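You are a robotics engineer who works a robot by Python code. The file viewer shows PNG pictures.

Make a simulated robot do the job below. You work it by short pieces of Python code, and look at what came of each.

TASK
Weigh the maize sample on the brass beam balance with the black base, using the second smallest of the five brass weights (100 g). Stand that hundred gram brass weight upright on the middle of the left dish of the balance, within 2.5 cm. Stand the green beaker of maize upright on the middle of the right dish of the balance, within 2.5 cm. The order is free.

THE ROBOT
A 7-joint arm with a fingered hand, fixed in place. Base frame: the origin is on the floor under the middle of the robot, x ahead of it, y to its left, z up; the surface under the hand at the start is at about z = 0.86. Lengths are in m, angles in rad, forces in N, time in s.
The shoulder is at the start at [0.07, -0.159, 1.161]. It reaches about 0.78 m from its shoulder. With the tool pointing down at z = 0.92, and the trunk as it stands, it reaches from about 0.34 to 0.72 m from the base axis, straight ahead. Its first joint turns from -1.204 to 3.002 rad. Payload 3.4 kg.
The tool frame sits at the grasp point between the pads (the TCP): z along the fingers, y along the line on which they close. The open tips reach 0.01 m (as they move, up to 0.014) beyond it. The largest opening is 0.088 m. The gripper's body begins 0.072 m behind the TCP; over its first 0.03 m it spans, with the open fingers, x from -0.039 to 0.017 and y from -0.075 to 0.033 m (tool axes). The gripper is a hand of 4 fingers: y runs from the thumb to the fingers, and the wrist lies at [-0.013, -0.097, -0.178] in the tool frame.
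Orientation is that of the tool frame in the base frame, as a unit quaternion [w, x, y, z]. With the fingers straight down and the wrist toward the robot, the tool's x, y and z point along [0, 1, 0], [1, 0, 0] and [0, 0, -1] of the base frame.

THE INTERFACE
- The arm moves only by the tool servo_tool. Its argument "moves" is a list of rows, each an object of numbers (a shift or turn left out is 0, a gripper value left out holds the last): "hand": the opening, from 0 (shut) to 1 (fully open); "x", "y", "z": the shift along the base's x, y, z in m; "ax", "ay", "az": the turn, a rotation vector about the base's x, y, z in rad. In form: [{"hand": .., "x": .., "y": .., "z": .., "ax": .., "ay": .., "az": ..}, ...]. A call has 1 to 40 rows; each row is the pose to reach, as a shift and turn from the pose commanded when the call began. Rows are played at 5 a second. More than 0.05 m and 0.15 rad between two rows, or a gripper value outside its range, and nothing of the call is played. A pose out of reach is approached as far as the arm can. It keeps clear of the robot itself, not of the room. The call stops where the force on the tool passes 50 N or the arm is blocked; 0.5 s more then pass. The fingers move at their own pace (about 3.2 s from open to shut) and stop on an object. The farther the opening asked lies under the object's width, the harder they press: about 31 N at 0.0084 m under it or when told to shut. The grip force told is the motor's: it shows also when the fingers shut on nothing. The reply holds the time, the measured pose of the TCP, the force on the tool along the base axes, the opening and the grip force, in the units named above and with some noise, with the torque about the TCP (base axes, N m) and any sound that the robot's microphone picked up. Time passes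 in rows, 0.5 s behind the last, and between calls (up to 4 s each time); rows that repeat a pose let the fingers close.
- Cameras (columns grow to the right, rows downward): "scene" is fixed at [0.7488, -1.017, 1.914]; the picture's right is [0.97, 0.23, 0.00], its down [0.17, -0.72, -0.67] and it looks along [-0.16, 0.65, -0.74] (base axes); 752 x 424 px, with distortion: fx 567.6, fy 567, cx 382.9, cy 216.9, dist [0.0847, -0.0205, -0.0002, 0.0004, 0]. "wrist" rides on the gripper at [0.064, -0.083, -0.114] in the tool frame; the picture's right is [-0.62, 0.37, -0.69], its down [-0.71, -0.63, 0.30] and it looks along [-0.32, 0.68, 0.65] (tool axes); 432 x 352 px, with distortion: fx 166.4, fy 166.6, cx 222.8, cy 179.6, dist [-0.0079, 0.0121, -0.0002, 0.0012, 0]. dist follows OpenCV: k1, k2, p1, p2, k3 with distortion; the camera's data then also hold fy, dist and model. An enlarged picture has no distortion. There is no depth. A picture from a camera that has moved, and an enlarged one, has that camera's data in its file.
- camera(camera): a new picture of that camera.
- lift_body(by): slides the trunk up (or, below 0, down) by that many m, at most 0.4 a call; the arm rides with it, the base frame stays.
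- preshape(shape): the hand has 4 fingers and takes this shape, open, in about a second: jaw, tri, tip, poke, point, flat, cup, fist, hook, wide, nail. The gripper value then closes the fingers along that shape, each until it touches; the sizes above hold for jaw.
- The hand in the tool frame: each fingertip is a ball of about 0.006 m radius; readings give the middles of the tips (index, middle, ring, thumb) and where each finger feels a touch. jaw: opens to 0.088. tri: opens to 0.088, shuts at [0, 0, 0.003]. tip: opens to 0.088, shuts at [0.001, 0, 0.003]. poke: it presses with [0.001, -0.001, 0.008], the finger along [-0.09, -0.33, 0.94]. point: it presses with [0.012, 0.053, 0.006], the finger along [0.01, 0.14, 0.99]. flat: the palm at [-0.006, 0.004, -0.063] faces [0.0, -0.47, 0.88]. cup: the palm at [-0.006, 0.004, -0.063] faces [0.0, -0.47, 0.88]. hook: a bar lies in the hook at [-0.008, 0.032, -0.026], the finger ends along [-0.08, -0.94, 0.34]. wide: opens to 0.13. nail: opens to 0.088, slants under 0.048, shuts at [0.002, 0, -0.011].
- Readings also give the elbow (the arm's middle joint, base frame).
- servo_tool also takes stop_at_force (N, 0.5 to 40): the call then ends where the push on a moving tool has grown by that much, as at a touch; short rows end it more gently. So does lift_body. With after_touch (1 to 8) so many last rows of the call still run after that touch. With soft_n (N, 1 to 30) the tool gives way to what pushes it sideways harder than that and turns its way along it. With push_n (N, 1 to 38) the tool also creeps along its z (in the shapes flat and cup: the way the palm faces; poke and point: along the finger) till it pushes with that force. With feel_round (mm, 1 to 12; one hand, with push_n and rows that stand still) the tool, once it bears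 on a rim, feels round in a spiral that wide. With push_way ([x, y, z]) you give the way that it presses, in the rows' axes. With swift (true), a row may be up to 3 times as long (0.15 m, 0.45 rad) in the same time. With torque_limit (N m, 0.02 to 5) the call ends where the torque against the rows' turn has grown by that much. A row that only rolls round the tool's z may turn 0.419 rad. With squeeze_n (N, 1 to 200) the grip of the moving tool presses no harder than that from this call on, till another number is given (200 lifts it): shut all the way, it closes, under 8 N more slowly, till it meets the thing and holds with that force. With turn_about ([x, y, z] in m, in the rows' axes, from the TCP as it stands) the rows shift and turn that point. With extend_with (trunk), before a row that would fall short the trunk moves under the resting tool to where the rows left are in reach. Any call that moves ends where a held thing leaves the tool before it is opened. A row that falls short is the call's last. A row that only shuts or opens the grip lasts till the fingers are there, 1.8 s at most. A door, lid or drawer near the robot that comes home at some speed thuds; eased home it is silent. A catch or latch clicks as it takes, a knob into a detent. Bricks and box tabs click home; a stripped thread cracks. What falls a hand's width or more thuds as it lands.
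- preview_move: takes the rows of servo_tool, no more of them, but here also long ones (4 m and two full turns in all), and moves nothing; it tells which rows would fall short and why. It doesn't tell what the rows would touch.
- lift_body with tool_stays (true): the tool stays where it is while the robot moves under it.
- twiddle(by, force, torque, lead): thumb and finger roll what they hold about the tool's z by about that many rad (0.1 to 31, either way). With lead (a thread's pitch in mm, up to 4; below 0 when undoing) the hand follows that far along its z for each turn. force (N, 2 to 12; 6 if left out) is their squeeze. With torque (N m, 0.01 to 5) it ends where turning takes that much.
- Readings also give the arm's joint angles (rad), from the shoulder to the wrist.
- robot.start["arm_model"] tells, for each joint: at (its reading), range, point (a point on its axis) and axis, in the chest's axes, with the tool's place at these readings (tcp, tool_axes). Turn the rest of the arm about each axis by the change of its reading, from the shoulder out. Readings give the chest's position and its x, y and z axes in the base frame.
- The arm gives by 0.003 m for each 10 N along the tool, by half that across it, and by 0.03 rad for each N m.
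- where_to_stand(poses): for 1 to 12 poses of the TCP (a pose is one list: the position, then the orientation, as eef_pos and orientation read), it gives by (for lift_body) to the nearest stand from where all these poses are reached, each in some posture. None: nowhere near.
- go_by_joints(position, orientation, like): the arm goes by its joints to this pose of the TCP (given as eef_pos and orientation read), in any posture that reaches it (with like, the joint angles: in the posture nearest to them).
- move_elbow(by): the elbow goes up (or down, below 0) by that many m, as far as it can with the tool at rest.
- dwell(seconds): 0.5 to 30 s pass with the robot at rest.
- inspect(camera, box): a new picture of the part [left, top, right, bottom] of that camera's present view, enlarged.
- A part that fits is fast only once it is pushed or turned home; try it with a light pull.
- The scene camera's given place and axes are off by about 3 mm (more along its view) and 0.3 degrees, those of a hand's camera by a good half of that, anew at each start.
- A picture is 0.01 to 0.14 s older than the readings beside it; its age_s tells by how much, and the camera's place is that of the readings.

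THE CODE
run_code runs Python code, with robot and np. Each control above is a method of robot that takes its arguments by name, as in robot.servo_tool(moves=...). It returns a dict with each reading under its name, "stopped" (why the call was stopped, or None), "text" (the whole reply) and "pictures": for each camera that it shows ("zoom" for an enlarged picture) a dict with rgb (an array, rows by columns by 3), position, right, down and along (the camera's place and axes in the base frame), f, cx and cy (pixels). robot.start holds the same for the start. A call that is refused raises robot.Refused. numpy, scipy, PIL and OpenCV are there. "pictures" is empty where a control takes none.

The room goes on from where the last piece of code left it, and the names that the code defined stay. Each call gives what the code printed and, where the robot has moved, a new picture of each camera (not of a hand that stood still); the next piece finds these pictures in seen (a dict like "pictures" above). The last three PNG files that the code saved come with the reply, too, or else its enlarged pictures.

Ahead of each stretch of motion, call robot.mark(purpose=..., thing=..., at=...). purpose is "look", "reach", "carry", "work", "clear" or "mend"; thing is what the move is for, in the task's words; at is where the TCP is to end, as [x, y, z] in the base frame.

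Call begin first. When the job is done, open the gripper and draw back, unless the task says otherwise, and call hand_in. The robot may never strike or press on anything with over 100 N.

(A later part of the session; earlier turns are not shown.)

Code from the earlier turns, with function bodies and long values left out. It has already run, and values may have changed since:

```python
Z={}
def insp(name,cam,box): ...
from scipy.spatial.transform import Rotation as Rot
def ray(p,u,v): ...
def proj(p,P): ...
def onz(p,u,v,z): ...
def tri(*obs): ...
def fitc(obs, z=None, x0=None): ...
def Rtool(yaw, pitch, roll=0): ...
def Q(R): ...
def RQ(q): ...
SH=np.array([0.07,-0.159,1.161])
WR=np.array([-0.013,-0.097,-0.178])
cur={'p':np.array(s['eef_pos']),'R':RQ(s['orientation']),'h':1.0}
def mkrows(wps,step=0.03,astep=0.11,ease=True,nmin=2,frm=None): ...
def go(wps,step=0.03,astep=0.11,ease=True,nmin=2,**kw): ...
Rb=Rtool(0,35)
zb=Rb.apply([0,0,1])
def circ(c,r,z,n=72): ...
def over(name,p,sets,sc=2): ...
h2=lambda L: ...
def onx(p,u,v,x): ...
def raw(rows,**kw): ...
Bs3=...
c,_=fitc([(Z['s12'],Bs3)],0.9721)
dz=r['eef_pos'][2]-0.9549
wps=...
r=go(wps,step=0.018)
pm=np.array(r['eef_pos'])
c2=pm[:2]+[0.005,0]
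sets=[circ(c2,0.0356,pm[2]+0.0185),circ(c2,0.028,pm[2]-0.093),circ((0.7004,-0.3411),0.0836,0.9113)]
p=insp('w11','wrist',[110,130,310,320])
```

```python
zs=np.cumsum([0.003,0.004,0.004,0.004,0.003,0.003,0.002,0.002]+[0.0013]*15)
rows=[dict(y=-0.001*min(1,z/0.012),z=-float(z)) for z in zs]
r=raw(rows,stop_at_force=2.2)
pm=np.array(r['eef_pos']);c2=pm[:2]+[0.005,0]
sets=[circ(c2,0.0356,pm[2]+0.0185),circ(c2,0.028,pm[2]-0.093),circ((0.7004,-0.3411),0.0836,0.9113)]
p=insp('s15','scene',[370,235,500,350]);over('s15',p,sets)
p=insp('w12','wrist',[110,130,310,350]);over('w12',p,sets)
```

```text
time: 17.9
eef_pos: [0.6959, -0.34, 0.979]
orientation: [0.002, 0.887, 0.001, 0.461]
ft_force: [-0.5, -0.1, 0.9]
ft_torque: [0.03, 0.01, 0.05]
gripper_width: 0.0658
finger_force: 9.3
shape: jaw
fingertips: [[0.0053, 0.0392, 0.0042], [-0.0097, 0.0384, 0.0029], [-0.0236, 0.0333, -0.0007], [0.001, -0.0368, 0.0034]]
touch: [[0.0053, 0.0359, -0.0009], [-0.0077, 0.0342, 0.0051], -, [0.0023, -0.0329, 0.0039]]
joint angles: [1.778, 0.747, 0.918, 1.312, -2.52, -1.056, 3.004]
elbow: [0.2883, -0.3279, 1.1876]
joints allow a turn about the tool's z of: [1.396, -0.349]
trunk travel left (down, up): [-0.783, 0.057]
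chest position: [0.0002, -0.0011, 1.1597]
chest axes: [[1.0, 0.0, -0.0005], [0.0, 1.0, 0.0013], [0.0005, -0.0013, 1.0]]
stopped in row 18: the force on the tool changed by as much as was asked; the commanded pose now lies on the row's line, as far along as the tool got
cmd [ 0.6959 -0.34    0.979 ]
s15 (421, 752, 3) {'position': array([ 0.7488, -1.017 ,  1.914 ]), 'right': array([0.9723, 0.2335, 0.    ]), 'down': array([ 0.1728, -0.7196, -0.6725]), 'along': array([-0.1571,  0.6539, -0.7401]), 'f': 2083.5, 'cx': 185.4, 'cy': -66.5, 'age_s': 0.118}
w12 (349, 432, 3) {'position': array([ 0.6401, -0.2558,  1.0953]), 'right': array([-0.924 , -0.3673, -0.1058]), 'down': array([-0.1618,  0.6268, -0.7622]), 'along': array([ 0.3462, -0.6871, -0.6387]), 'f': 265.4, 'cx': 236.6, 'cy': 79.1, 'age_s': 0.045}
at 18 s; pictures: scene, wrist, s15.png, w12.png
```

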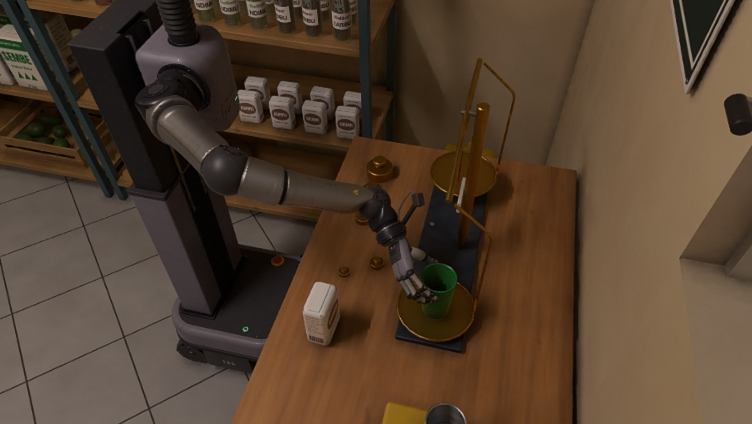

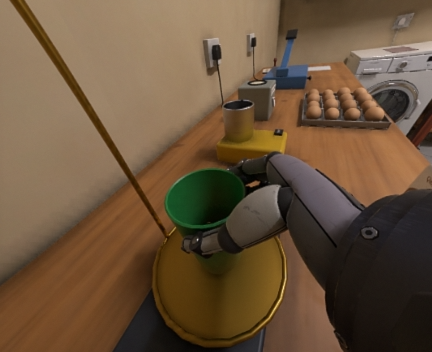

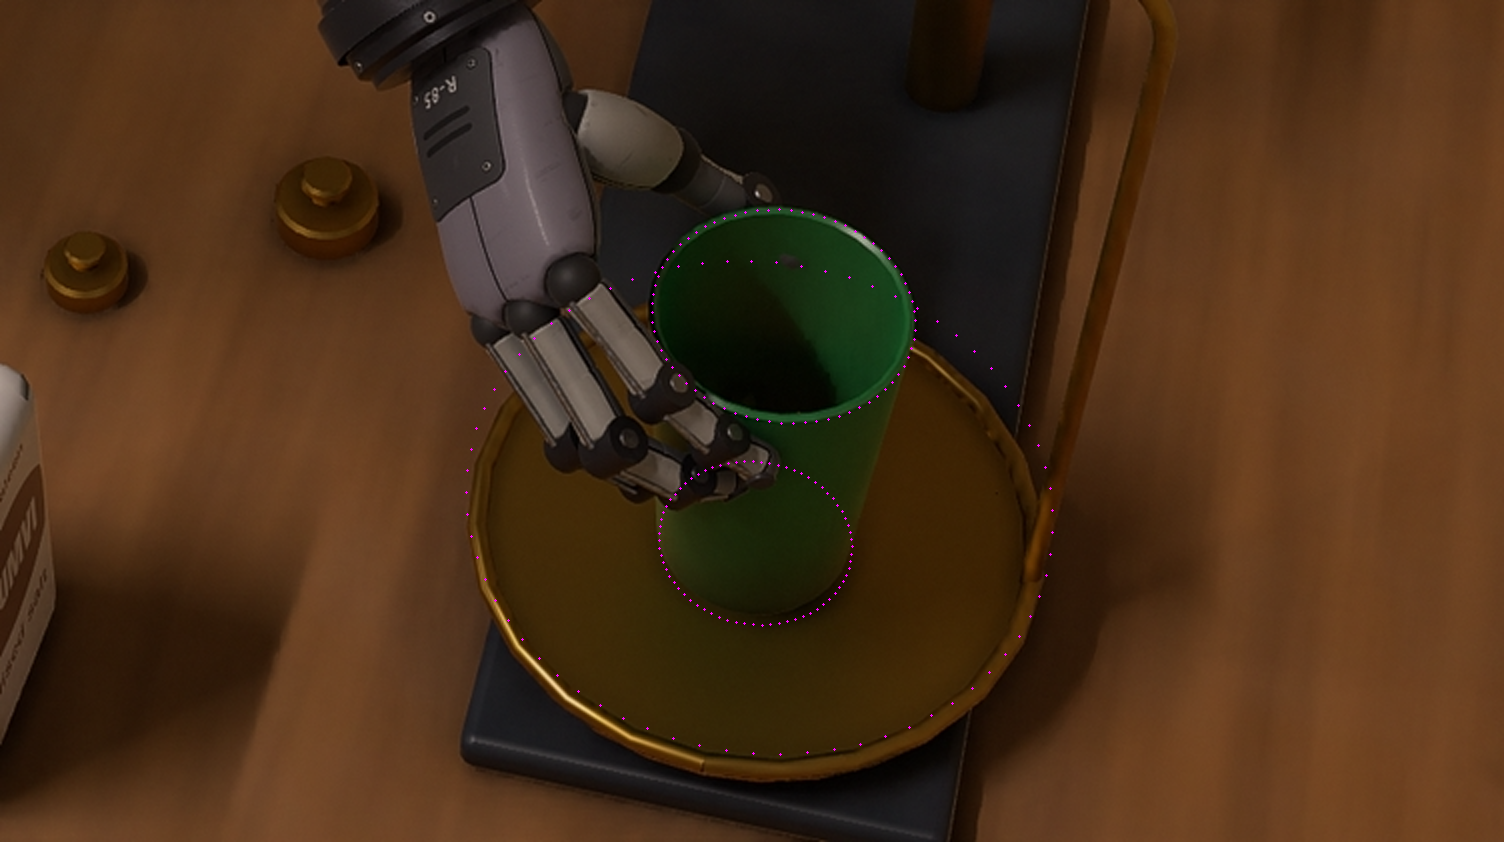

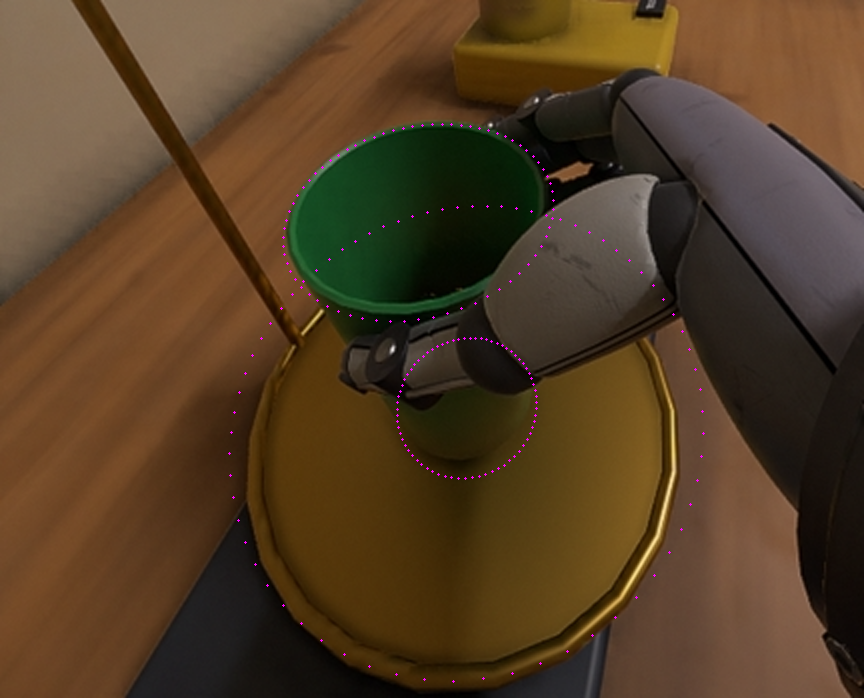

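```python
robot.mark(purpose="clear",thing="green beaker of maize",at=[0.63,-0.338,1.02])
r=raw([dict(hand=1.0)])
p=insp('s15','scene',[370,235,500,350]);over('s15',p,sets)
```

```text
time: 19.4
eef_pos: [0.6959, -0.341, 0.977]
orientation: [0.002, 0.888, 0.001, 0.46]
ft_force: [-0.3, -0.3, -0.2]
mean force: [-0.12, -0.14, 0.46]
ft_torque: [0.0, -0.02, 0.0]
gripper_width: 0.0858
finger_force: 0.0
shape: jaw
fingertips: [[0.0047, 0.0487, 0.0014], [-0.0107, 0.0502, 0.0044], [-0.0229, 0.0501, -0.0001], [-0.0001, -0.0494, 0.0008]]
joint angles: [1.778, 0.747, 0.918, 1.312, -2.522, -1.056, 3.004]
elbow: [0.2883, -0.3279, 1.1876]
joints allow a turn about the tool's z of: [1.396, -0.349]
trunk travel left (down, up): [-0.783, 0.057]
chest position: [0.0005, -0.002, 1.1589]
chest axes: [[1.0, 0.0, -0.0009], [0.0, 1.0, 0.0014], [0.0009, -0.0014, 1.0]]
cmd [ 0.6959 -0.34    0.979 ]
s15 (421, 752, 3) {'position': array([ 0.7488, -1.017 ,  1.914 ]), 'right': array([0.9723, 0.2335, 0.    ]), 'down': array([ 0.1728, -0.7196, -0.6725]), 'along': array([-0.1571,  0.6539, -0.7401]), 'f': 2083.5, 'cx': 185.4, 'cy': -66.5, 'age_s': 0.068}
at 19 s; pictures: scene, wrist, s15.png
```

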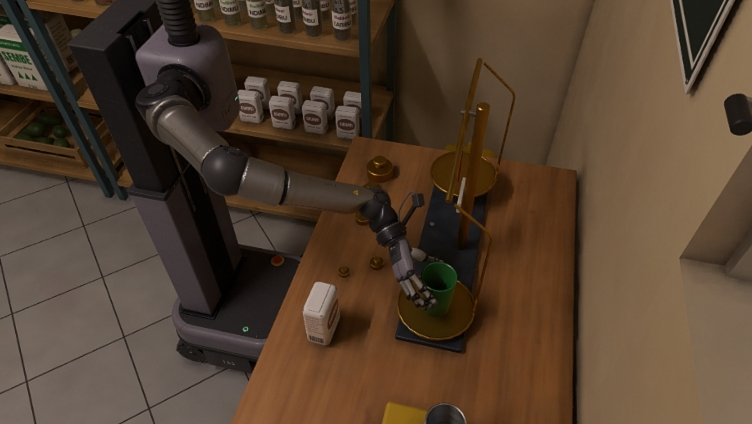

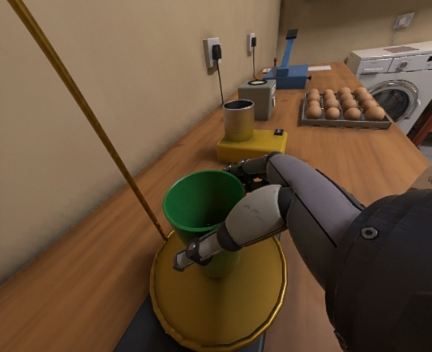

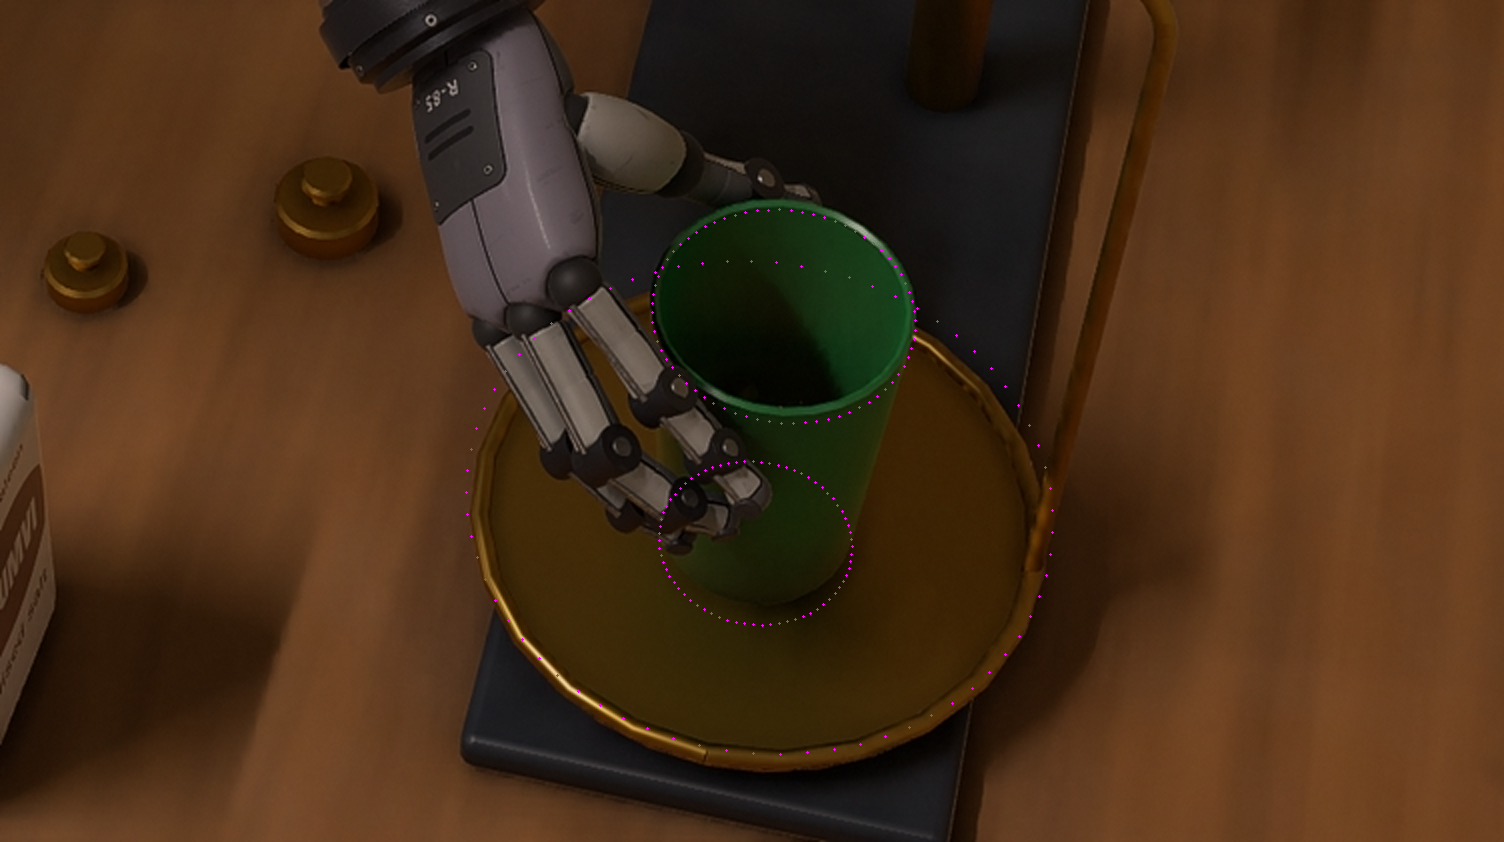

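```python
cur['p']=np.array([0.6963,-0.3415,0.978]);cur['R']=Rb
Rw=Rtool(80,84,-1.0);Rl=Rtool(89,84,-1.0)
print('y axis',Rw.apply([0,1,0]),'wrist dist',np.linalg.norm(np.array([0.701,0.04,0.91])+Rl.apply(WR)-SH))
back=cur['p']-0.075*zb
def mid(R0,R1,f): return Rot.from_rotvec(f*(R1*R0.inv()).as_rotvec())*R0
hov=np.array([0.5465,-0.236,0.915])
wps=[(back,None,None),([0.575,-0.285,1.0],mid(Rb,Rw,0.5),0.8),([0.549,-0.24,0.945],mid(Rb,Rw,0.93),0.64),(hov,Rw,0.62)]
rows=mkrows(wps);print(len(rows),robot.preview_move(moves=rows)['text'])
rows=mkrows(wps+[([0.5465,-0.236,0.872],None,None),([0.56,-0.2,0.96],None,None),([0.6,-0.03,0.98],None,None),([0.701,0.04,0.96],Rl,None),([0.701,0.04,0.90],Rl,None)],step=0.047,astep=0.14,ease=False)
print(len(rows),robot.preview_move(moves=rows[::-1][::2][::-1] if len(rows)>40 else rows)['text'])
```

```text
y axis [ 0.98434098 -0.17541829  0.0173568 ] wrist dist 0.562076543342368
22 every row is in reach
fingertips at the last pose, as now bent (base frame): [[0.596, -0.238, 0.916], [0.594, -0.253, 0.912], [0.592, -0.266, 0.915], [0.497, -0.226, 0.914]]
31 every row is in reach
fingertips at the last pose, as now bent (base frame): [[0.75, 0.046, 0.901], [0.751, 0.031, 0.897], [0.751, 0.018, 0.9], [0.651, 0.042, 0.899]]
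at 19 s; pictures: scene, wrist
```

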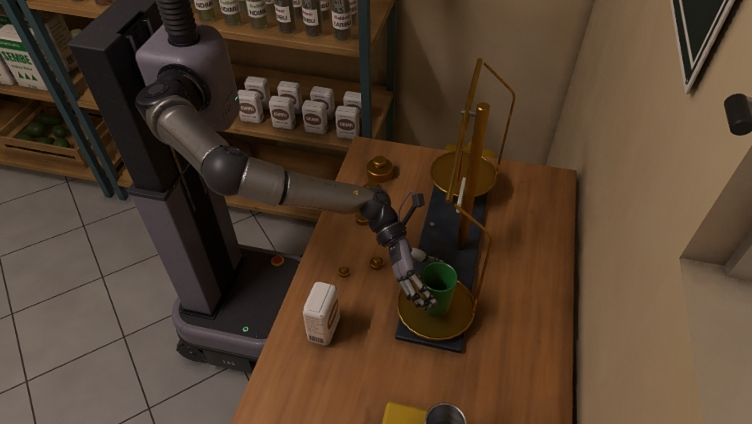

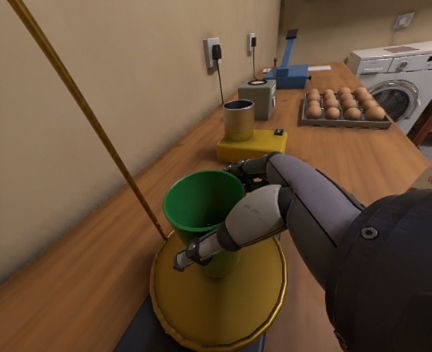

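```python
Rw=Rtool(80,87,-0.5)
back=cur['p']-0.085*zb
r=go([(back,None,None)],step=0.018)
wps=[([0.572,-0.29,1.005],mid(Rb,Rw,0.48),0.8),([0.549,-0.241,0.945],mid(Rb,Rw,0.92),0.64),(hov,Rw,0.62)]
rows=mkrows(wps)
T=np.array([[0.005,0.056,0.003],[-0.023,0.056,0],[0,-0.056,0]])
dmin=min(np.linalg.norm((cur['p']+[q['x'],q['y'],q['z']]+(Rot.from_rotvec([q['ax'],q['ay'],q['az']])*cur['R']).apply(T))[:,:2]-[0.701,-0.339],axis=1).min() for q in rows)
print('least distance to beaker axis',dmin)
if dmin>0.06 and not r['stopped']:
    robot.mark(purpose="reach",thing="hundred gram brass weight",at=[0.5465,-0.236,0.873])
    r=go(wps)
    sets=[circ((0.5465,-0.2356),0.0163,0.86),circ((0.5465,-0.2356),0.0163,0.872),circ((0.5465,-0.2356),0.007,0.883)]
    p=insp('s16','scene',[330,215,430,285]);over('s16',p,sets+[np.array(r['eef_pos'])+RQ(r['orientation']).apply(r['fingertips'])])
    uv=proj(r['pictures']['wrist'],[0.5465,-0.2356,0.87])[0] if r['pictures'] else np.array([160,210]);print(uv)
    p=insp('w13','wrist',[int(uv[0]-50),int(uv[1]-50),int(uv[0]+80),int(uv[1]+55)]);over('w13',p,sets)
```

```text
6 rows
time: 21.1
eef_pos: [0.6268, -0.3403, 1.0272]
orientation: [0.002, 0.888, 0.001, 0.461]
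ft_force: [-0.7, 0.3, 0.0]
ft_torque: [-0.01, 0.0, 0.01]
gripper_width: 0.0858
finger_force: 0.1
shape: jaw
fingertips: [[0.0047, 0.0487, 0.0014], [-0.0107, 0.0502, 0.0044], [-0.0229, 0.0501, -0.0001], [-0.0001, -0.0494, 0.0008]]
joint angles: [2.0, 0.991, 0.876, 1.733, -2.555, -1.244, 2.978]
elbow: [0.2365, -0.3826, 1.2138]
joints allow a turn about the tool's z of: [1.047, -0.349]
trunk travel left (down, up): [-0.783, 0.057]
chest position: [0.0001, -0.0021, 1.1589]
chest axes: [[1.0, 0.0, -0.0006], [0.0, 1.0, 0.0015], [0.0006, -0.0015, 1.0]]
cmd [ 0.6267 -0.3415  1.0268] rot err [-0.0045  0.0022 -0.0001]
least distance to beaker axis 0.08770379048828383
18 rows
time: 25.3
eef_pos: [0.5458, -0.2343, 0.9178]
orientation: [-0.013, 0.765, 0.644, 0.024]
ft_force: [-0.5, -0.2, 0.0]
ft_torque: [0.01, -0.02, 0.0]
gripper_width: 0.0554
finger_force: 0.1
shape: jaw
fingertips: [[0.0054, 0.0325, 0.0025], [-0.0096, 0.0345, 0.003], [-0.0234, 0.0342, 0.0], [-0.0001, -0.0339, 0.003]]
joint angles: [2.155, 0.948, 0.597, 1.855, -2.107, -0.684, 1.386]
elbow: [0.2304, -0.3779, 1.2378]
joints allow a turn about the tool's z of: [2.793, -0.349]
trunk travel left (down, up): [-0.783, 0.057]
chest position: [0.0002, -0.002, 1.16]
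chest axes: [[1.0, 0.0, -0.0006], [0.0, 1.0, 0.0015], [0.0006, -0.0015, 1.0]]
cmd [ 0.5465 -0.236   0.915 ] rot err [ 0.0007 -0.0025  0.0034]
s16 (421, 752, 3) {'position': array([ 0.7488, -1.017 ,  1.914 ]), 'right': array([0.9723, 0.2335, 0.    ]), 'down': array([ 0.1728, -0.7196, -0.6725]), 'along': array([-0.1571,  0.6539, -0.7401]), 'f': 3411.0, 'cx': 393.5, 'cy': 11.1, 'age_s': 0.063}
[160 210]
w13 (349, 432, 3) {'position': array([ 0.4739, -0.1629,  1.0343]), 'right': array([ 0.2433, -0.7077,  0.6633]), 'down': array([-0.7366, -0.5797, -0.3483]), 'along': array([ 0.6309, -0.4038, -0.6624]), 'f': 551.4, 'cx': 374.9, 'cy': 65.5, 'age_s': 0.023}
at 25 s; pictures: scene, wrist, s16.png, w13.png
```

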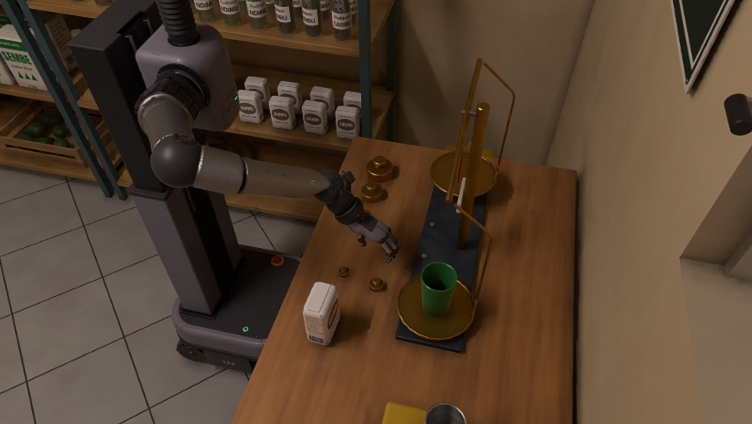

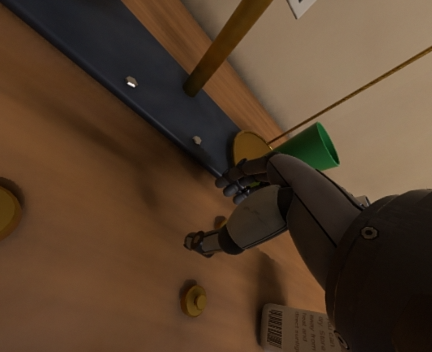

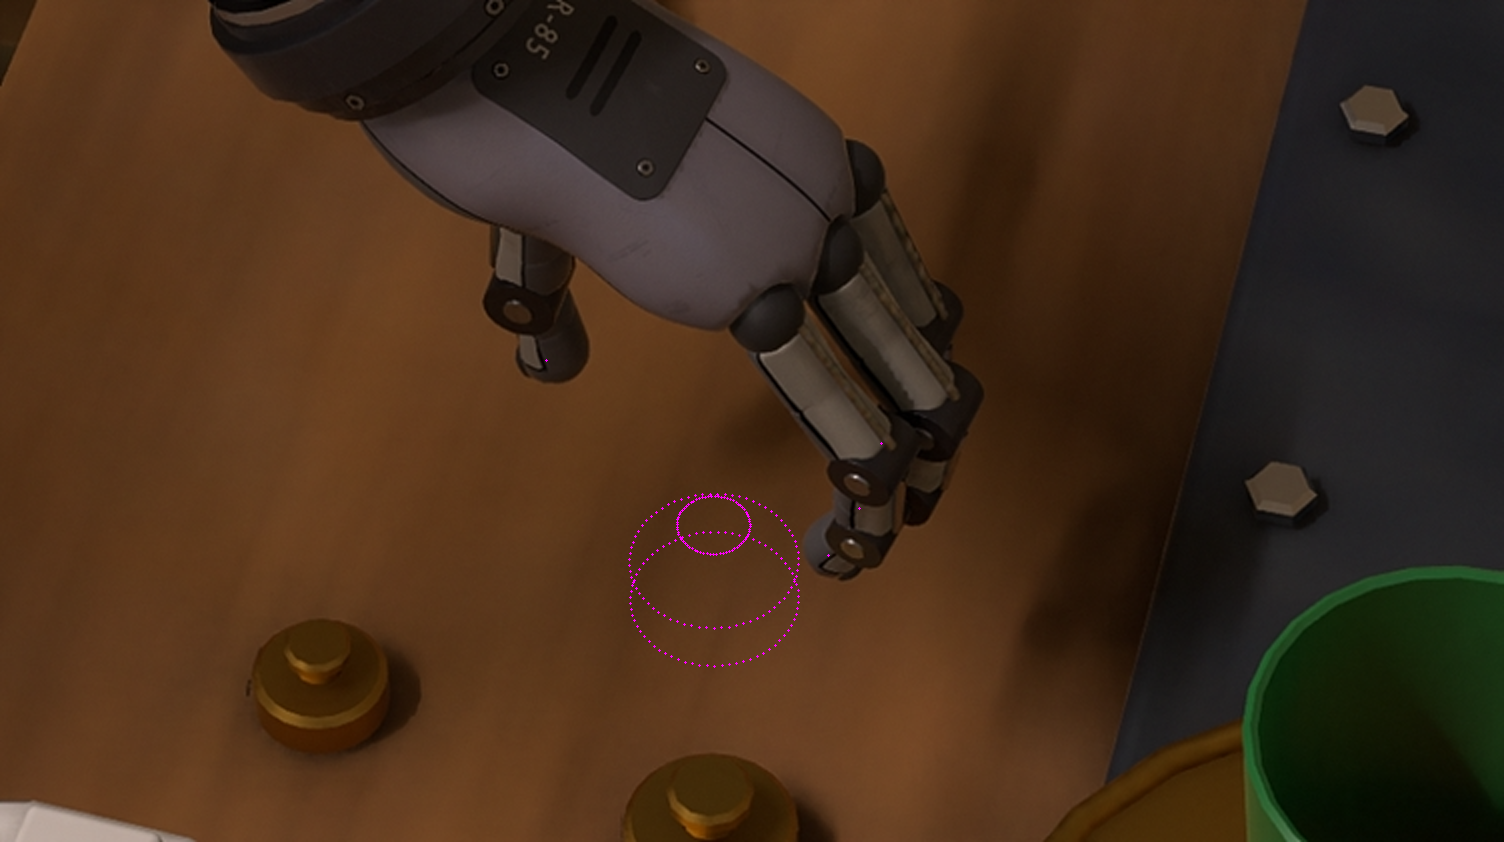

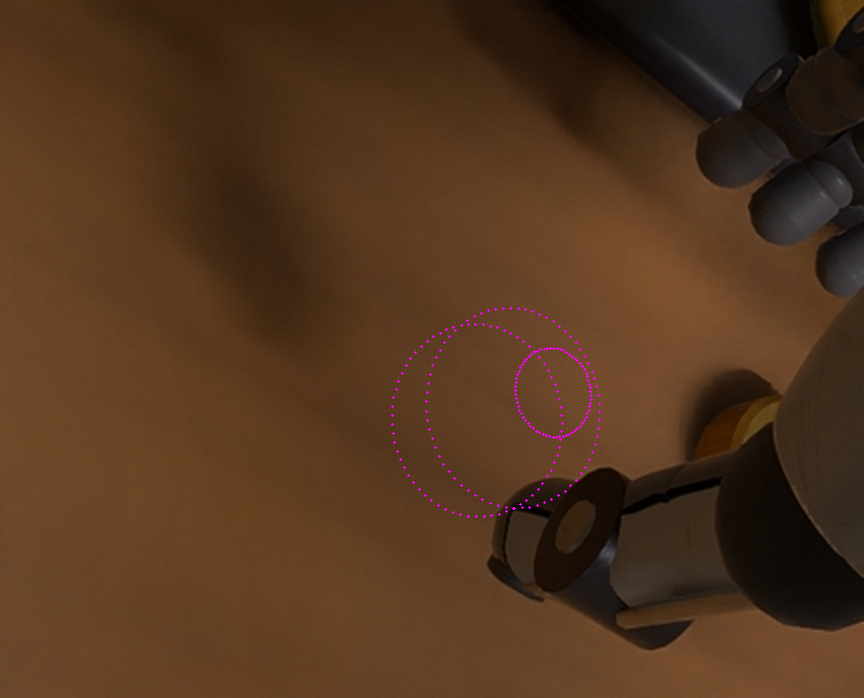

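```python
p=insp('s17','scene',[330,250,430,310])
p=insp('s18','scene',[300,140,520,350])
p=insp('w14','wrist',[160,170,290,330])
```

```text
s17 (421, 752, 3) {'position': array([ 0.7488, -1.017 ,  1.914 ]), 'right': array([0.9723, 0.2335, 0.    ]), 'down': array([ 0.1728, -0.7196, -0.6725]), 'along': array([-0.1571,  0.6539, -0.7401]), 'f': 3985.7, 'cx': 396.2, 'cy': -232.7, 'age_s': 0.063}
s18 (421, 752, 3) {'position': array([ 0.7488, -1.017 ,  1.914 ]), 'right': array([0.9723, 0.2335, 0.    ]), 'down': array([ 0.1728, -0.7196, -0.6725]), 'along': array([-0.1571,  0.6539, -0.7401]), 'f': 1139.6, 'cx': 322.0, 'cy': 154.1, 'age_s': 0.063}
w14 (349, 432, 3) {'position': array([ 0.4739, -0.1629,  1.0343]), 'right': array([ 0.2433, -0.7077,  0.6633]), 'down': array([-0.7366, -0.5797, -0.3483]), 'along': array([ 0.6309, -0.4038, -0.6624]), 'f': 364.2, 'cx': 211.4, 'cy': 20.9, 'age_s': 0.023}
at 25 s; pictures: s17.png, s18.png, w14.png
```

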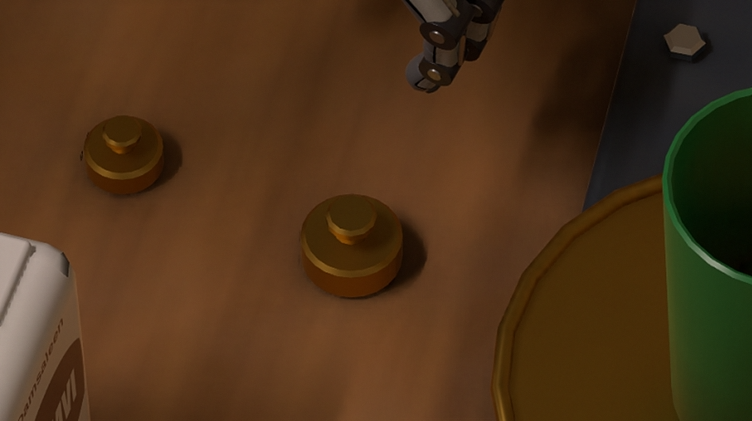

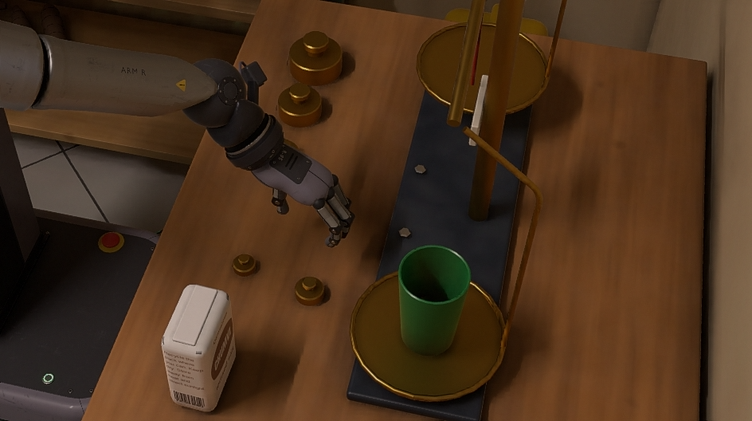

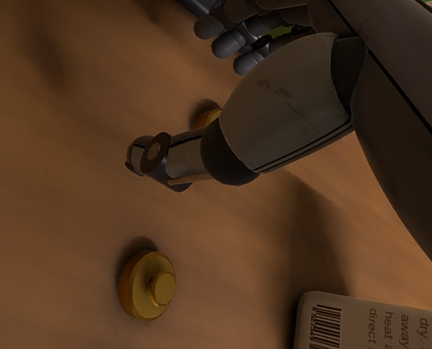

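```python
Wb2=[(303,266),(312,282),(330,293),(352,297),(375,292),(393,279),(402,262)]
Wt2=[(301,238),(309,213),(328,199),(354,194),(380,201),(397,216),(404,237),(395,259),(375,273),(351,277),(325,271),(307,256)]
print(fitc([(Z['s17'],Wb2)],0.86),fitc([(Z['s17'],Wt2)],0.872),onz(Z['s17'],351,213,0.883))
print('50g',onz(Z['s17'],121.5,129.5,0.879),onz(Z['s1'],214,256,0.879),tri((Z['s17'],121.5,129.5),(Z['w14'],164.5,288.5)))
print('bolt2',tri((Z['s16'],640,244),(seen['wrist'],198,140)))
print('thumb',tri((Z['s16'],277,175),(Z['w13'],272,268)),np.array(r['eef_pos'])+RQ(r['orientation']).apply(r['fingertips'][3]))
print('ring',tri((Z['s16'],416.5,274),(Z['w13'],425,131)),np.array(r['eef_pos'])+RQ(r['orientation']).apply(r['fingertips'][2]))
```

```text
(array([ 0.5606, -0.2951,  0.0163]), np.float64(0.0001)) (array([ 0.5611, -0.2959,  0.0163]), np.float64(0.0002)) [ 0.56062929 -0.29520976  0.883     ]
50g [ 0.47957906 -0.2775618   0.879     ] [ 0.47976147 -0.2774601   0.879     ] (array([ 0.4813, -0.2775,  0.8792]), [0.0017, 0.0017])
bolt2 (array([ 0.6499, -0.1993,  0.8795]), [0.0004, 0.0004])
thumb (array([ 0.5142, -0.2262,  0.9154]), [0.0008, 0.0008]) [ 0.51244297 -0.22845681  0.91442574]
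ring (array([ 0.5765, -0.2611,  0.9169]), [0.0006, 0.0006]) [ 0.57551838 -0.26316615  0.91692651]
at 25 s; pictures: none, as the robot has not moved
```

```python
robot.mark(purpose="reach",thing="hundred gram brass weight",at=[0.561,-0.296,0.872])
r=go([([0.5595,-0.289,0.906],None,0.58),([0.5612,-0.2965,0.884],None,0.58)],step=0.016)
wc=(0.5607,-0.2955)
sets=[circ(wc,0.0163,0.86),circ(wc,0.0163,0.872),circ(wc,0.007,0.883)]
tipsw=lambda r:np.array(r['eef_pos'])+RQ(r['orientation']).apply(r['fingertips'])
print(tipsw(r).round(4))
p=insp('s19','scene',[330,240,430,310]);over('s19',p,sets+[tipsw(r)])
p=insp('w15','wrist',[140,160,270,270]);over('w15',p,sets+[tipsw(r)])
```

```text
6 rows
time: 27.1
eef_pos: [0.5608, -0.2948, 0.8856]
orientation: [-0.014, 0.765, 0.644, 0.023]
ft_force: [0.4, 0.4, -0.7]
ft_torque: [-0.01, 0.01, -0.03]
gripper_width: 0.0519
finger_force: 0.1
shape: jaw
fingertips: [[0.0055, 0.0317, 0.003], [-0.0092, 0.0321, 0.0028], [-0.0226, 0.0309, 0.0003], [-0.0001, -0.0316, 0.0031]]
joint angles: [2.086, 0.983, 0.534, 1.676, -2.046, -0.51, 1.223]
elbow: [0.2297, -0.3828, 1.2218]
joints allow a turn about the tool's z of: [2.269, -0.175]
trunk travel left (down, up): [-0.783, 0.057]
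chest position: [0.0002, -0.0021, 1.16]
chest axes: [[1.0, 0.0, -0.0006], [0.0, 1.0, 0.0016], [0.0006, -0.0016, 1.0]]
cmd [ 0.5612 -0.2965  0.884 ] rot err [0.0009 0.0004 0.0034]
[[ 0.593  -0.2946  0.8832]
 [ 0.5909 -0.3092  0.8826]
 [ 0.5874 -0.3223  0.8844]
 [ 0.5297 -0.2893  0.8822]]
s19 (421, 752, 3) {'position': array([ 0.7488, -1.017 ,  1.914 ]), 'right': array([0.9723, 0.2335, 0.    ]), 'down': array([ 0.1728, -0.7196, -0.6725]), 'along': array([-0.1571,  0.6539, -0.7401]), 'f': 3415.0, 'cx': 393.3, 'cy': -139.2, 'age_s': 0.063}
w15 (349, 432, 3) {'position': array([ 0.4879, -0.2237,  1.0021]), 'right': array([ 0.245 , -0.7082,  0.6621]), 'down': array([-0.737 , -0.5797, -0.3474]), 'along': array([ 0.6299, -0.4029, -0.664 ]), 'f': 527.8, 'cx': 272.8, 'cy': 62.2, 'age_s': 0.024}
at 27 s; pictures: scene, wrist, s19.png, w15.png
```

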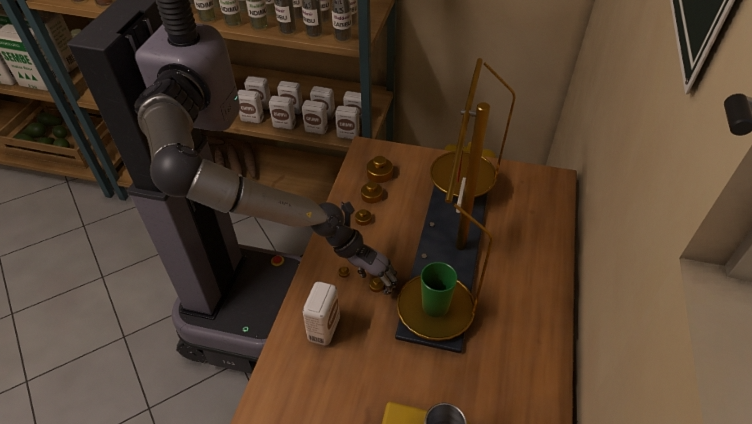

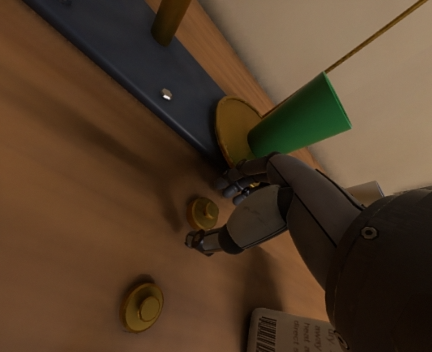

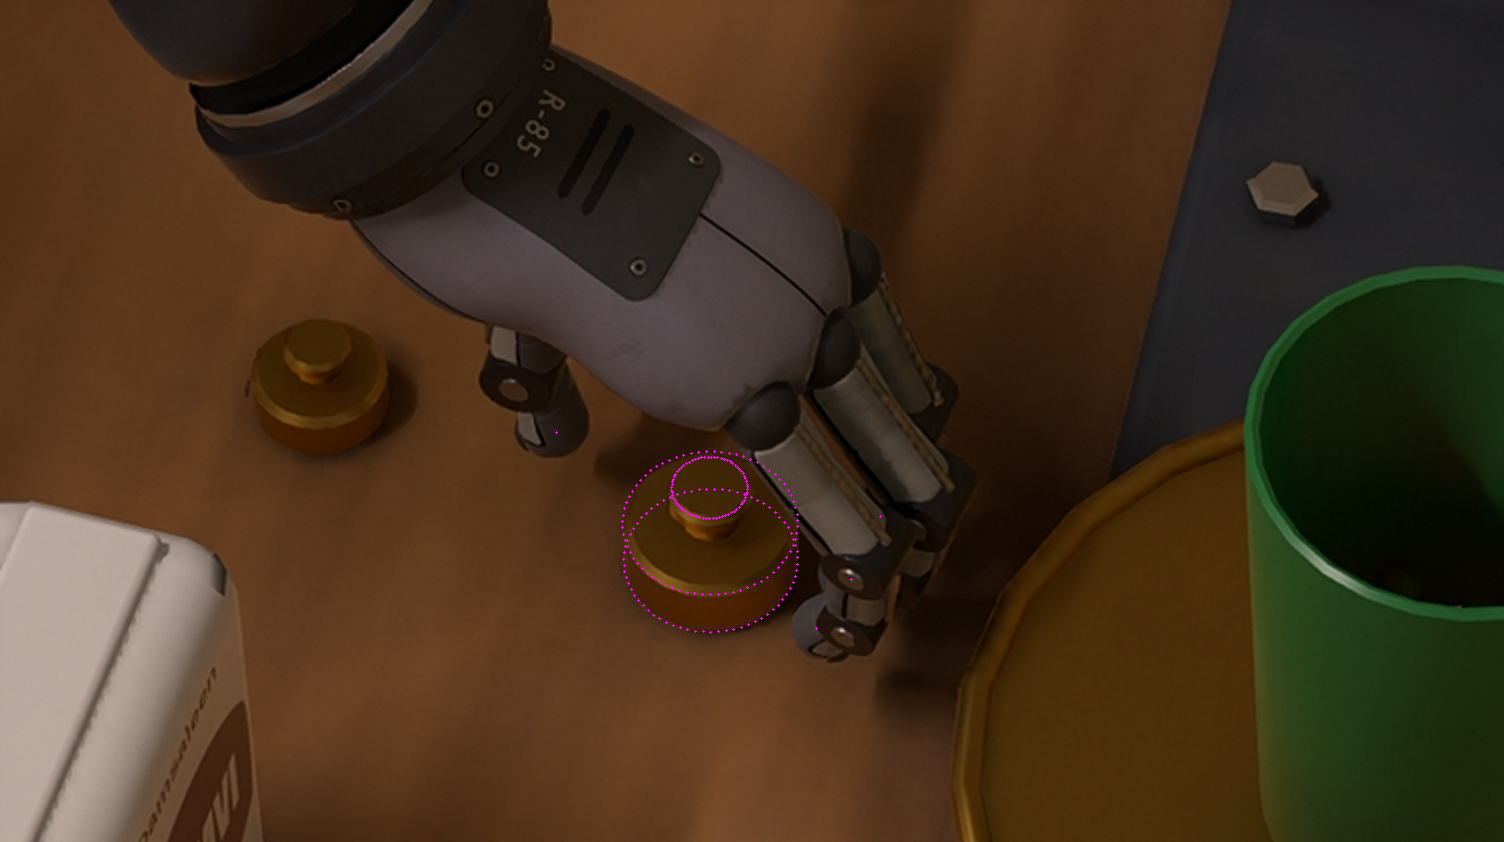

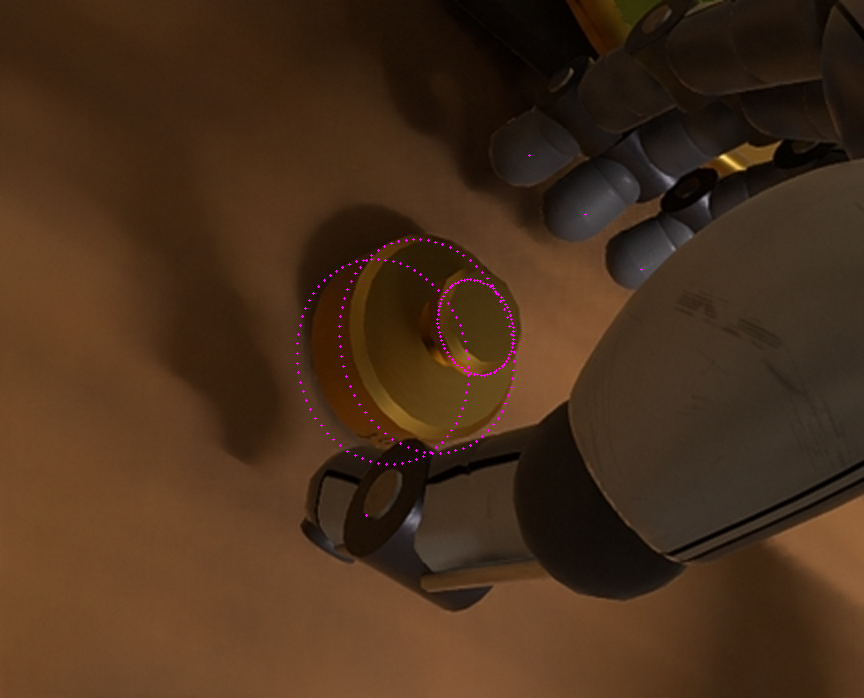

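```python
k,_=tri((Z['s19'],355,244.5),(Z['w15'],240,160.5));print('knob',k,_)
th,_=tri((Z['s19'],276.5,212),(Z['w15'],181,252));print('thumb',th,_,th-tipsw(r)[3])
rg,_=tri((Z['s19'],410.5,314),(Z['w15'],319.5,128));print('ring',rg,_,rg-tipsw(r)[2])
Wb3=h2([(330,272),(316,305),(311,345),(318,390),(338,425),(360,443)])
print('base',fitc([(Z['s17'],Wb2),(Z['w15'],Wb3)]))
Wt3=h2([(420,235),(385,245),(360,275),(349,330),(356,380),(380,418),(410,436),(450,440),(485,428),(521,330),(470,250)])
print('top',fitc([(Z['s17'],Wt2),(Z['w15'],Wt3)]))
print('knob in tool',RQ(r['orientation']).inv().apply(k-np.array(r['eef_pos'])).round(4))
p=insp('w16','wrist',[183,205,219,240])
```

```text
knob [ 0.5613 -0.2959  0.8832] [0.0003, 0.0003]
thumb [ 0.5296 -0.2882  0.8832] [0.0007, 0.0007] [-0.00010105  0.001146    0.0009599 ]
ring [ 0.5889 -0.3217  0.8842] [0.0007, 0.0007] [ 0.00149234  0.0005979  -0.00015177]
base (array([ 0.5613, -0.2963,  0.0167,  0.8628]), np.float64(0.001))
top (array([ 0.5616, -0.2962,  0.0162,  0.8727]), np.float64(0.0011))
knob in tool [-0.0011  0.0007  0.0023]
w16 (349, 432, 3) {'position': array([ 0.4879, -0.2237,  1.0021]), 'right': array([ 0.245 , -0.7082,  0.6621]), 'down': array([-0.737 , -0.5797, -0.3474]), 'along': array([ 0.6299, -0.4029, -0.664 ]), 'f': 1659.1, 'cx': 433.9, 'cy': -253.3, 'age_s': 0.024}
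at 27 s; pictures: w16.png
```

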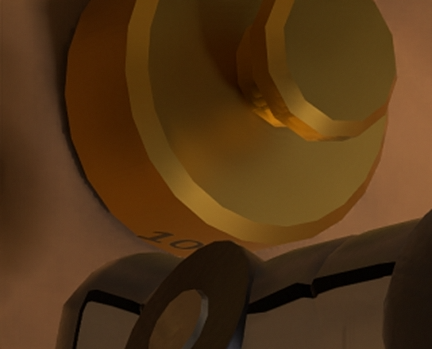

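```python
rows=[dict(x=0.0003,z=-z,hand=h) for z,h in zip((0.003,0.0065,0.0095,0.012,0.0135,0.0143),(0.57,0.55,0.53,0.51,0.49,0.47))]
r=raw(rows,stop_at_force=4)
print(tipsw(r).round(4))
if not r['stopped']:
    r=raw([dict(hand=0.0)],squeeze_n=9)
print(tipsw(r).round(4))
p=insp('s19','scene',[330,240,430,310]);over('s19',p,sets+[tipsw(r)])
p=insp('w15','wrist',[140,160,270,270]);over('w15',p,[tipsw(r)])
```

```text
time: 29.3
eef_pos: [0.5612, -0.2948, 0.87]
orientation: [-0.014, 0.765, 0.644, 0.023]
ft_force: [-1.0, 0.4, 0.0]
ft_torque: [-0.01, 0.01, 0.03]
gripper_width: 0.0401
finger_force: 0.0
shape: jaw
fingertips: [[0.0056, 0.0266, 0.0028], [-0.0093, 0.0263, 0.0032], [-0.0234, 0.0264, 0.0003], [-0.0001, -0.0269, 0.0033]]
joint angles: [2.033, 0.97, 0.546, 1.655, -2.096, -0.489, 1.272]
elbow: [0.2323, -0.3809, 1.2151]
joints allow a turn about the tool's z of: [2.269, -0.175]
trunk travel left (down, up): [-0.783, 0.057]
chest position: [0.0003, -0.0021, 1.16]
chest axes: [[1.0, 0.0, -0.0007], [0.0, 1.0, 0.0016], [0.0007, -0.0016, 1.0]]
cmd [ 0.5615 -0.2965  0.8697]
[[ 0.5884 -0.2937  0.8677]
 [ 0.5856 -0.3083  0.8665]
 [ 0.5832 -0.3223  0.8687]
 [ 0.5347 -0.2901  0.8665]]
time: 30.7
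eef_pos: [0.5612, -0.2947, 0.8702]
orientation: [-0.013, 0.765, 0.644, 0.024]
ft_force: [0.6, -0.1, 0.6]
mean force: [0.23, -0.14, 0.41]
ft_torque: [-0.02, -0.03, -0.02]
gripper_width: 0.0238
finger_force: 6.1
shape: jaw
fingertips: [[0.0056, 0.0173, 0.0029], [-0.0088, 0.0189, 0.0025], [-0.0227, 0.0134, 0.0002], [0.0006, -0.0192, 0.003]]
touch: [[0.0028, 0.0135, 0.0036], [-0.0077, 0.0161, 0.0036], -, [-0.0003, -0.0158, 0.003]]
joint angles: [2.033, 0.972, 0.546, 1.656, -2.098, -0.489, 1.274]
elbow: [0.2323, -0.3809, 1.2151]
joints allow a turn about the tool's z of: [2.269, -0.175]
trunk travel left (down, up): [-0.783, 0.057]
chest position: [0.0002, -0.0021, 1.16]
chest axes: [[1.0, 0.0, -0.0006], [0.0, 1.0, 0.0015], [0.0006, -0.0015, 1.0]]
cmd [ 0.5615 -0.2965  0.8697]
[[ 0.5793 -0.292   0.8678]
 [ 0.5784 -0.3065  0.8674]
 [ 0.5705 -0.3193  0.8689]
 [ 0.5424 -0.2907  0.867 ]]
s19 (421, 752, 3) {'position': array([ 0.7488, -1.017 ,  1.914 ]), 'right': array([0.9723, 0.2335, 0.    ]), 'down': array([ 0.1728, -0.7196, -0.6725]), 'along': array([-0.1571,  0.6539, -0.7401]), 'f': 3415.0, 'cx': 393.3, 'cy': -139.2, 'age_s': 0.064}
w15 (349, 432, 3) {'position': array([ 0.4887, -0.2238,  0.9877]), 'right': array([ 0.2442, -0.7089,  0.6617]), 'down': array([-0.7366, -0.5794, -0.3489]), 'along': array([ 0.6308, -0.4022, -0.6636]), 'f': 527.8, 'cx': 272.8, 'cy': 62.2, 'age_s': 0.024}
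at 31 s; pictures: scene, wrist, s19.png, w15.png
```

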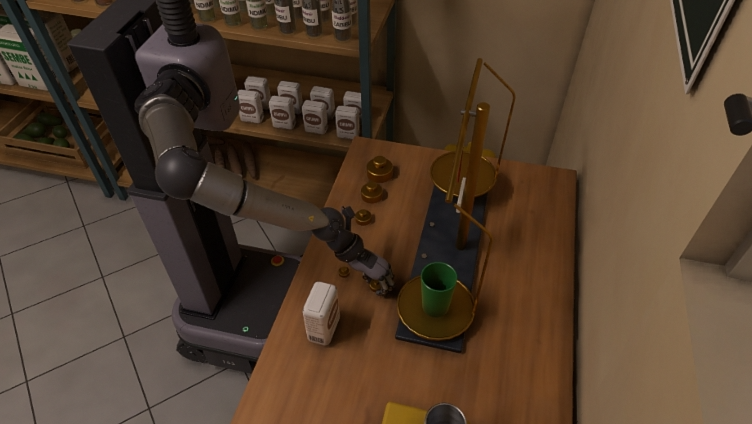

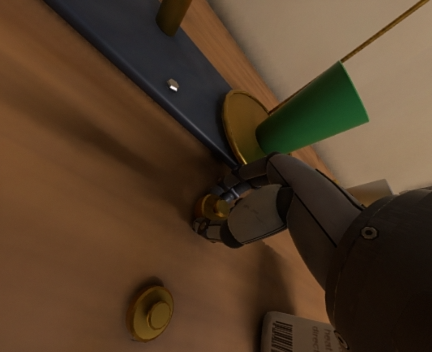

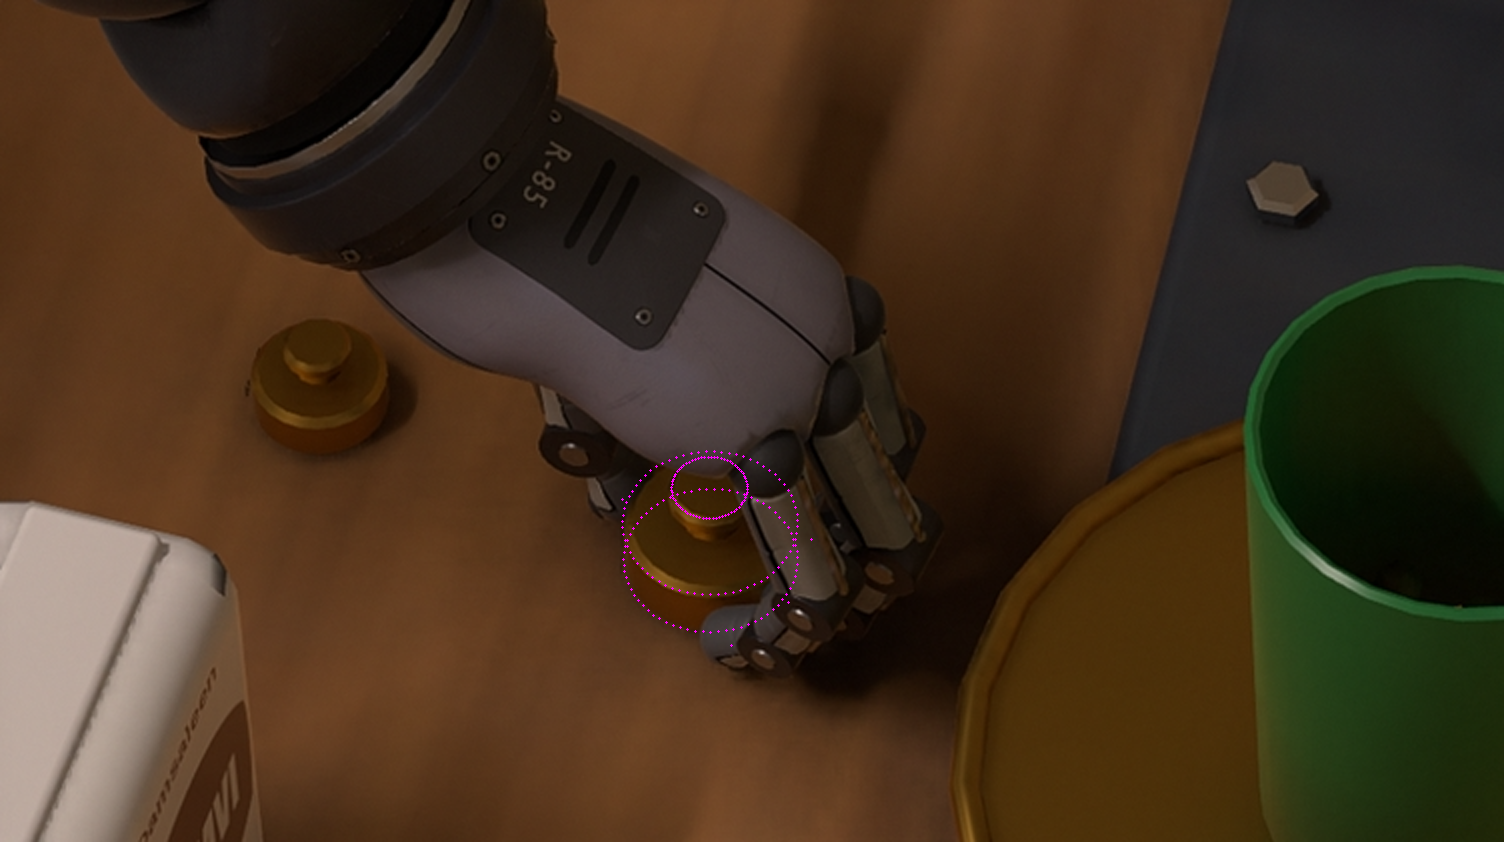

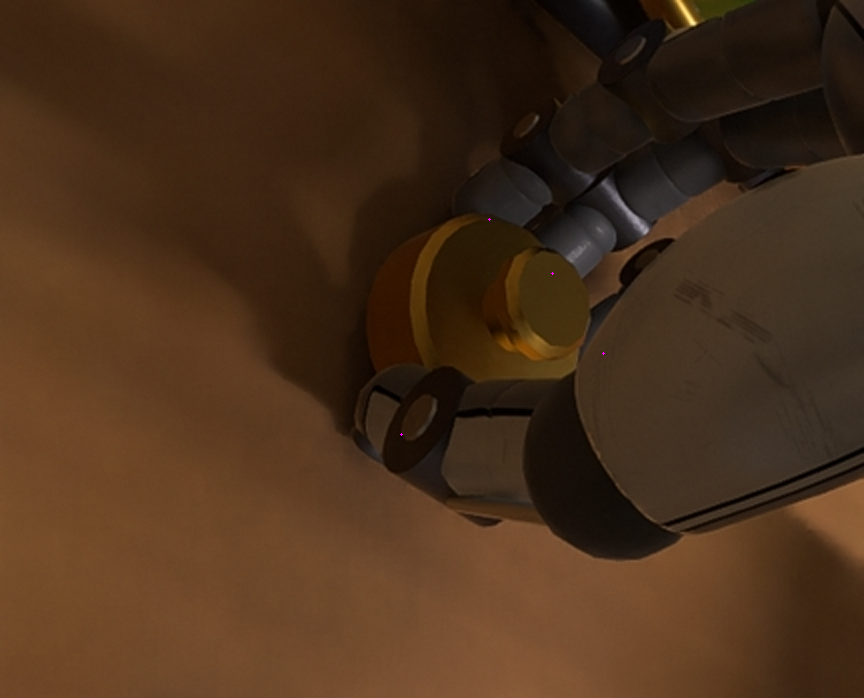

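```python
p=insp('s20','scene',[420,140,510,210]);over('s20',p,[circ((0.7015,0.039),0.084,0.925)])
Rl=Rtool(89,85,-1.5)
wps=[(cur['p']+[0,0.002,0.035],None,None),([0.565,-0.24,0.945],None,None),([0.60,-0.07,0.965],mid(Rw,Rl,0.6),None),([0.675,0.022,0.962],Rl,None),([0.7015,0.039,0.942],Rl,None)]
rows=mkrows(wps,step=0.024);print(len(rows),robot.preview_move(moves=rows)['text'])
print(np.linalg.norm(np.array([0.7015,0.039,0.91])+Rl.apply(WR)-SH))
```

```text
s20 (421, 752, 3) {'position': array([ 0.7488, -1.017 ,  1.914 ]), 'right': array([0.9723, 0.2335, 0.    ]), 'down': array([ 0.1728, -0.7196, -0.6725]), 'along': array([-0.1571,  0.6539, -0.7401]), 'f': 3411.0, 'cx': -115.6, 'cy': 461.6, 'age_s': 0.064}
22 every row is in reach
fingertips at the last pose, as now bent (base frame): [[0.72, 0.045, 0.941], [0.72, 0.031, 0.94], [0.714, 0.017, 0.942], [0.683, 0.041, 0.94]]
0.5618518343983159
at 31 s; pictures: scene, wrist, s20.png
```

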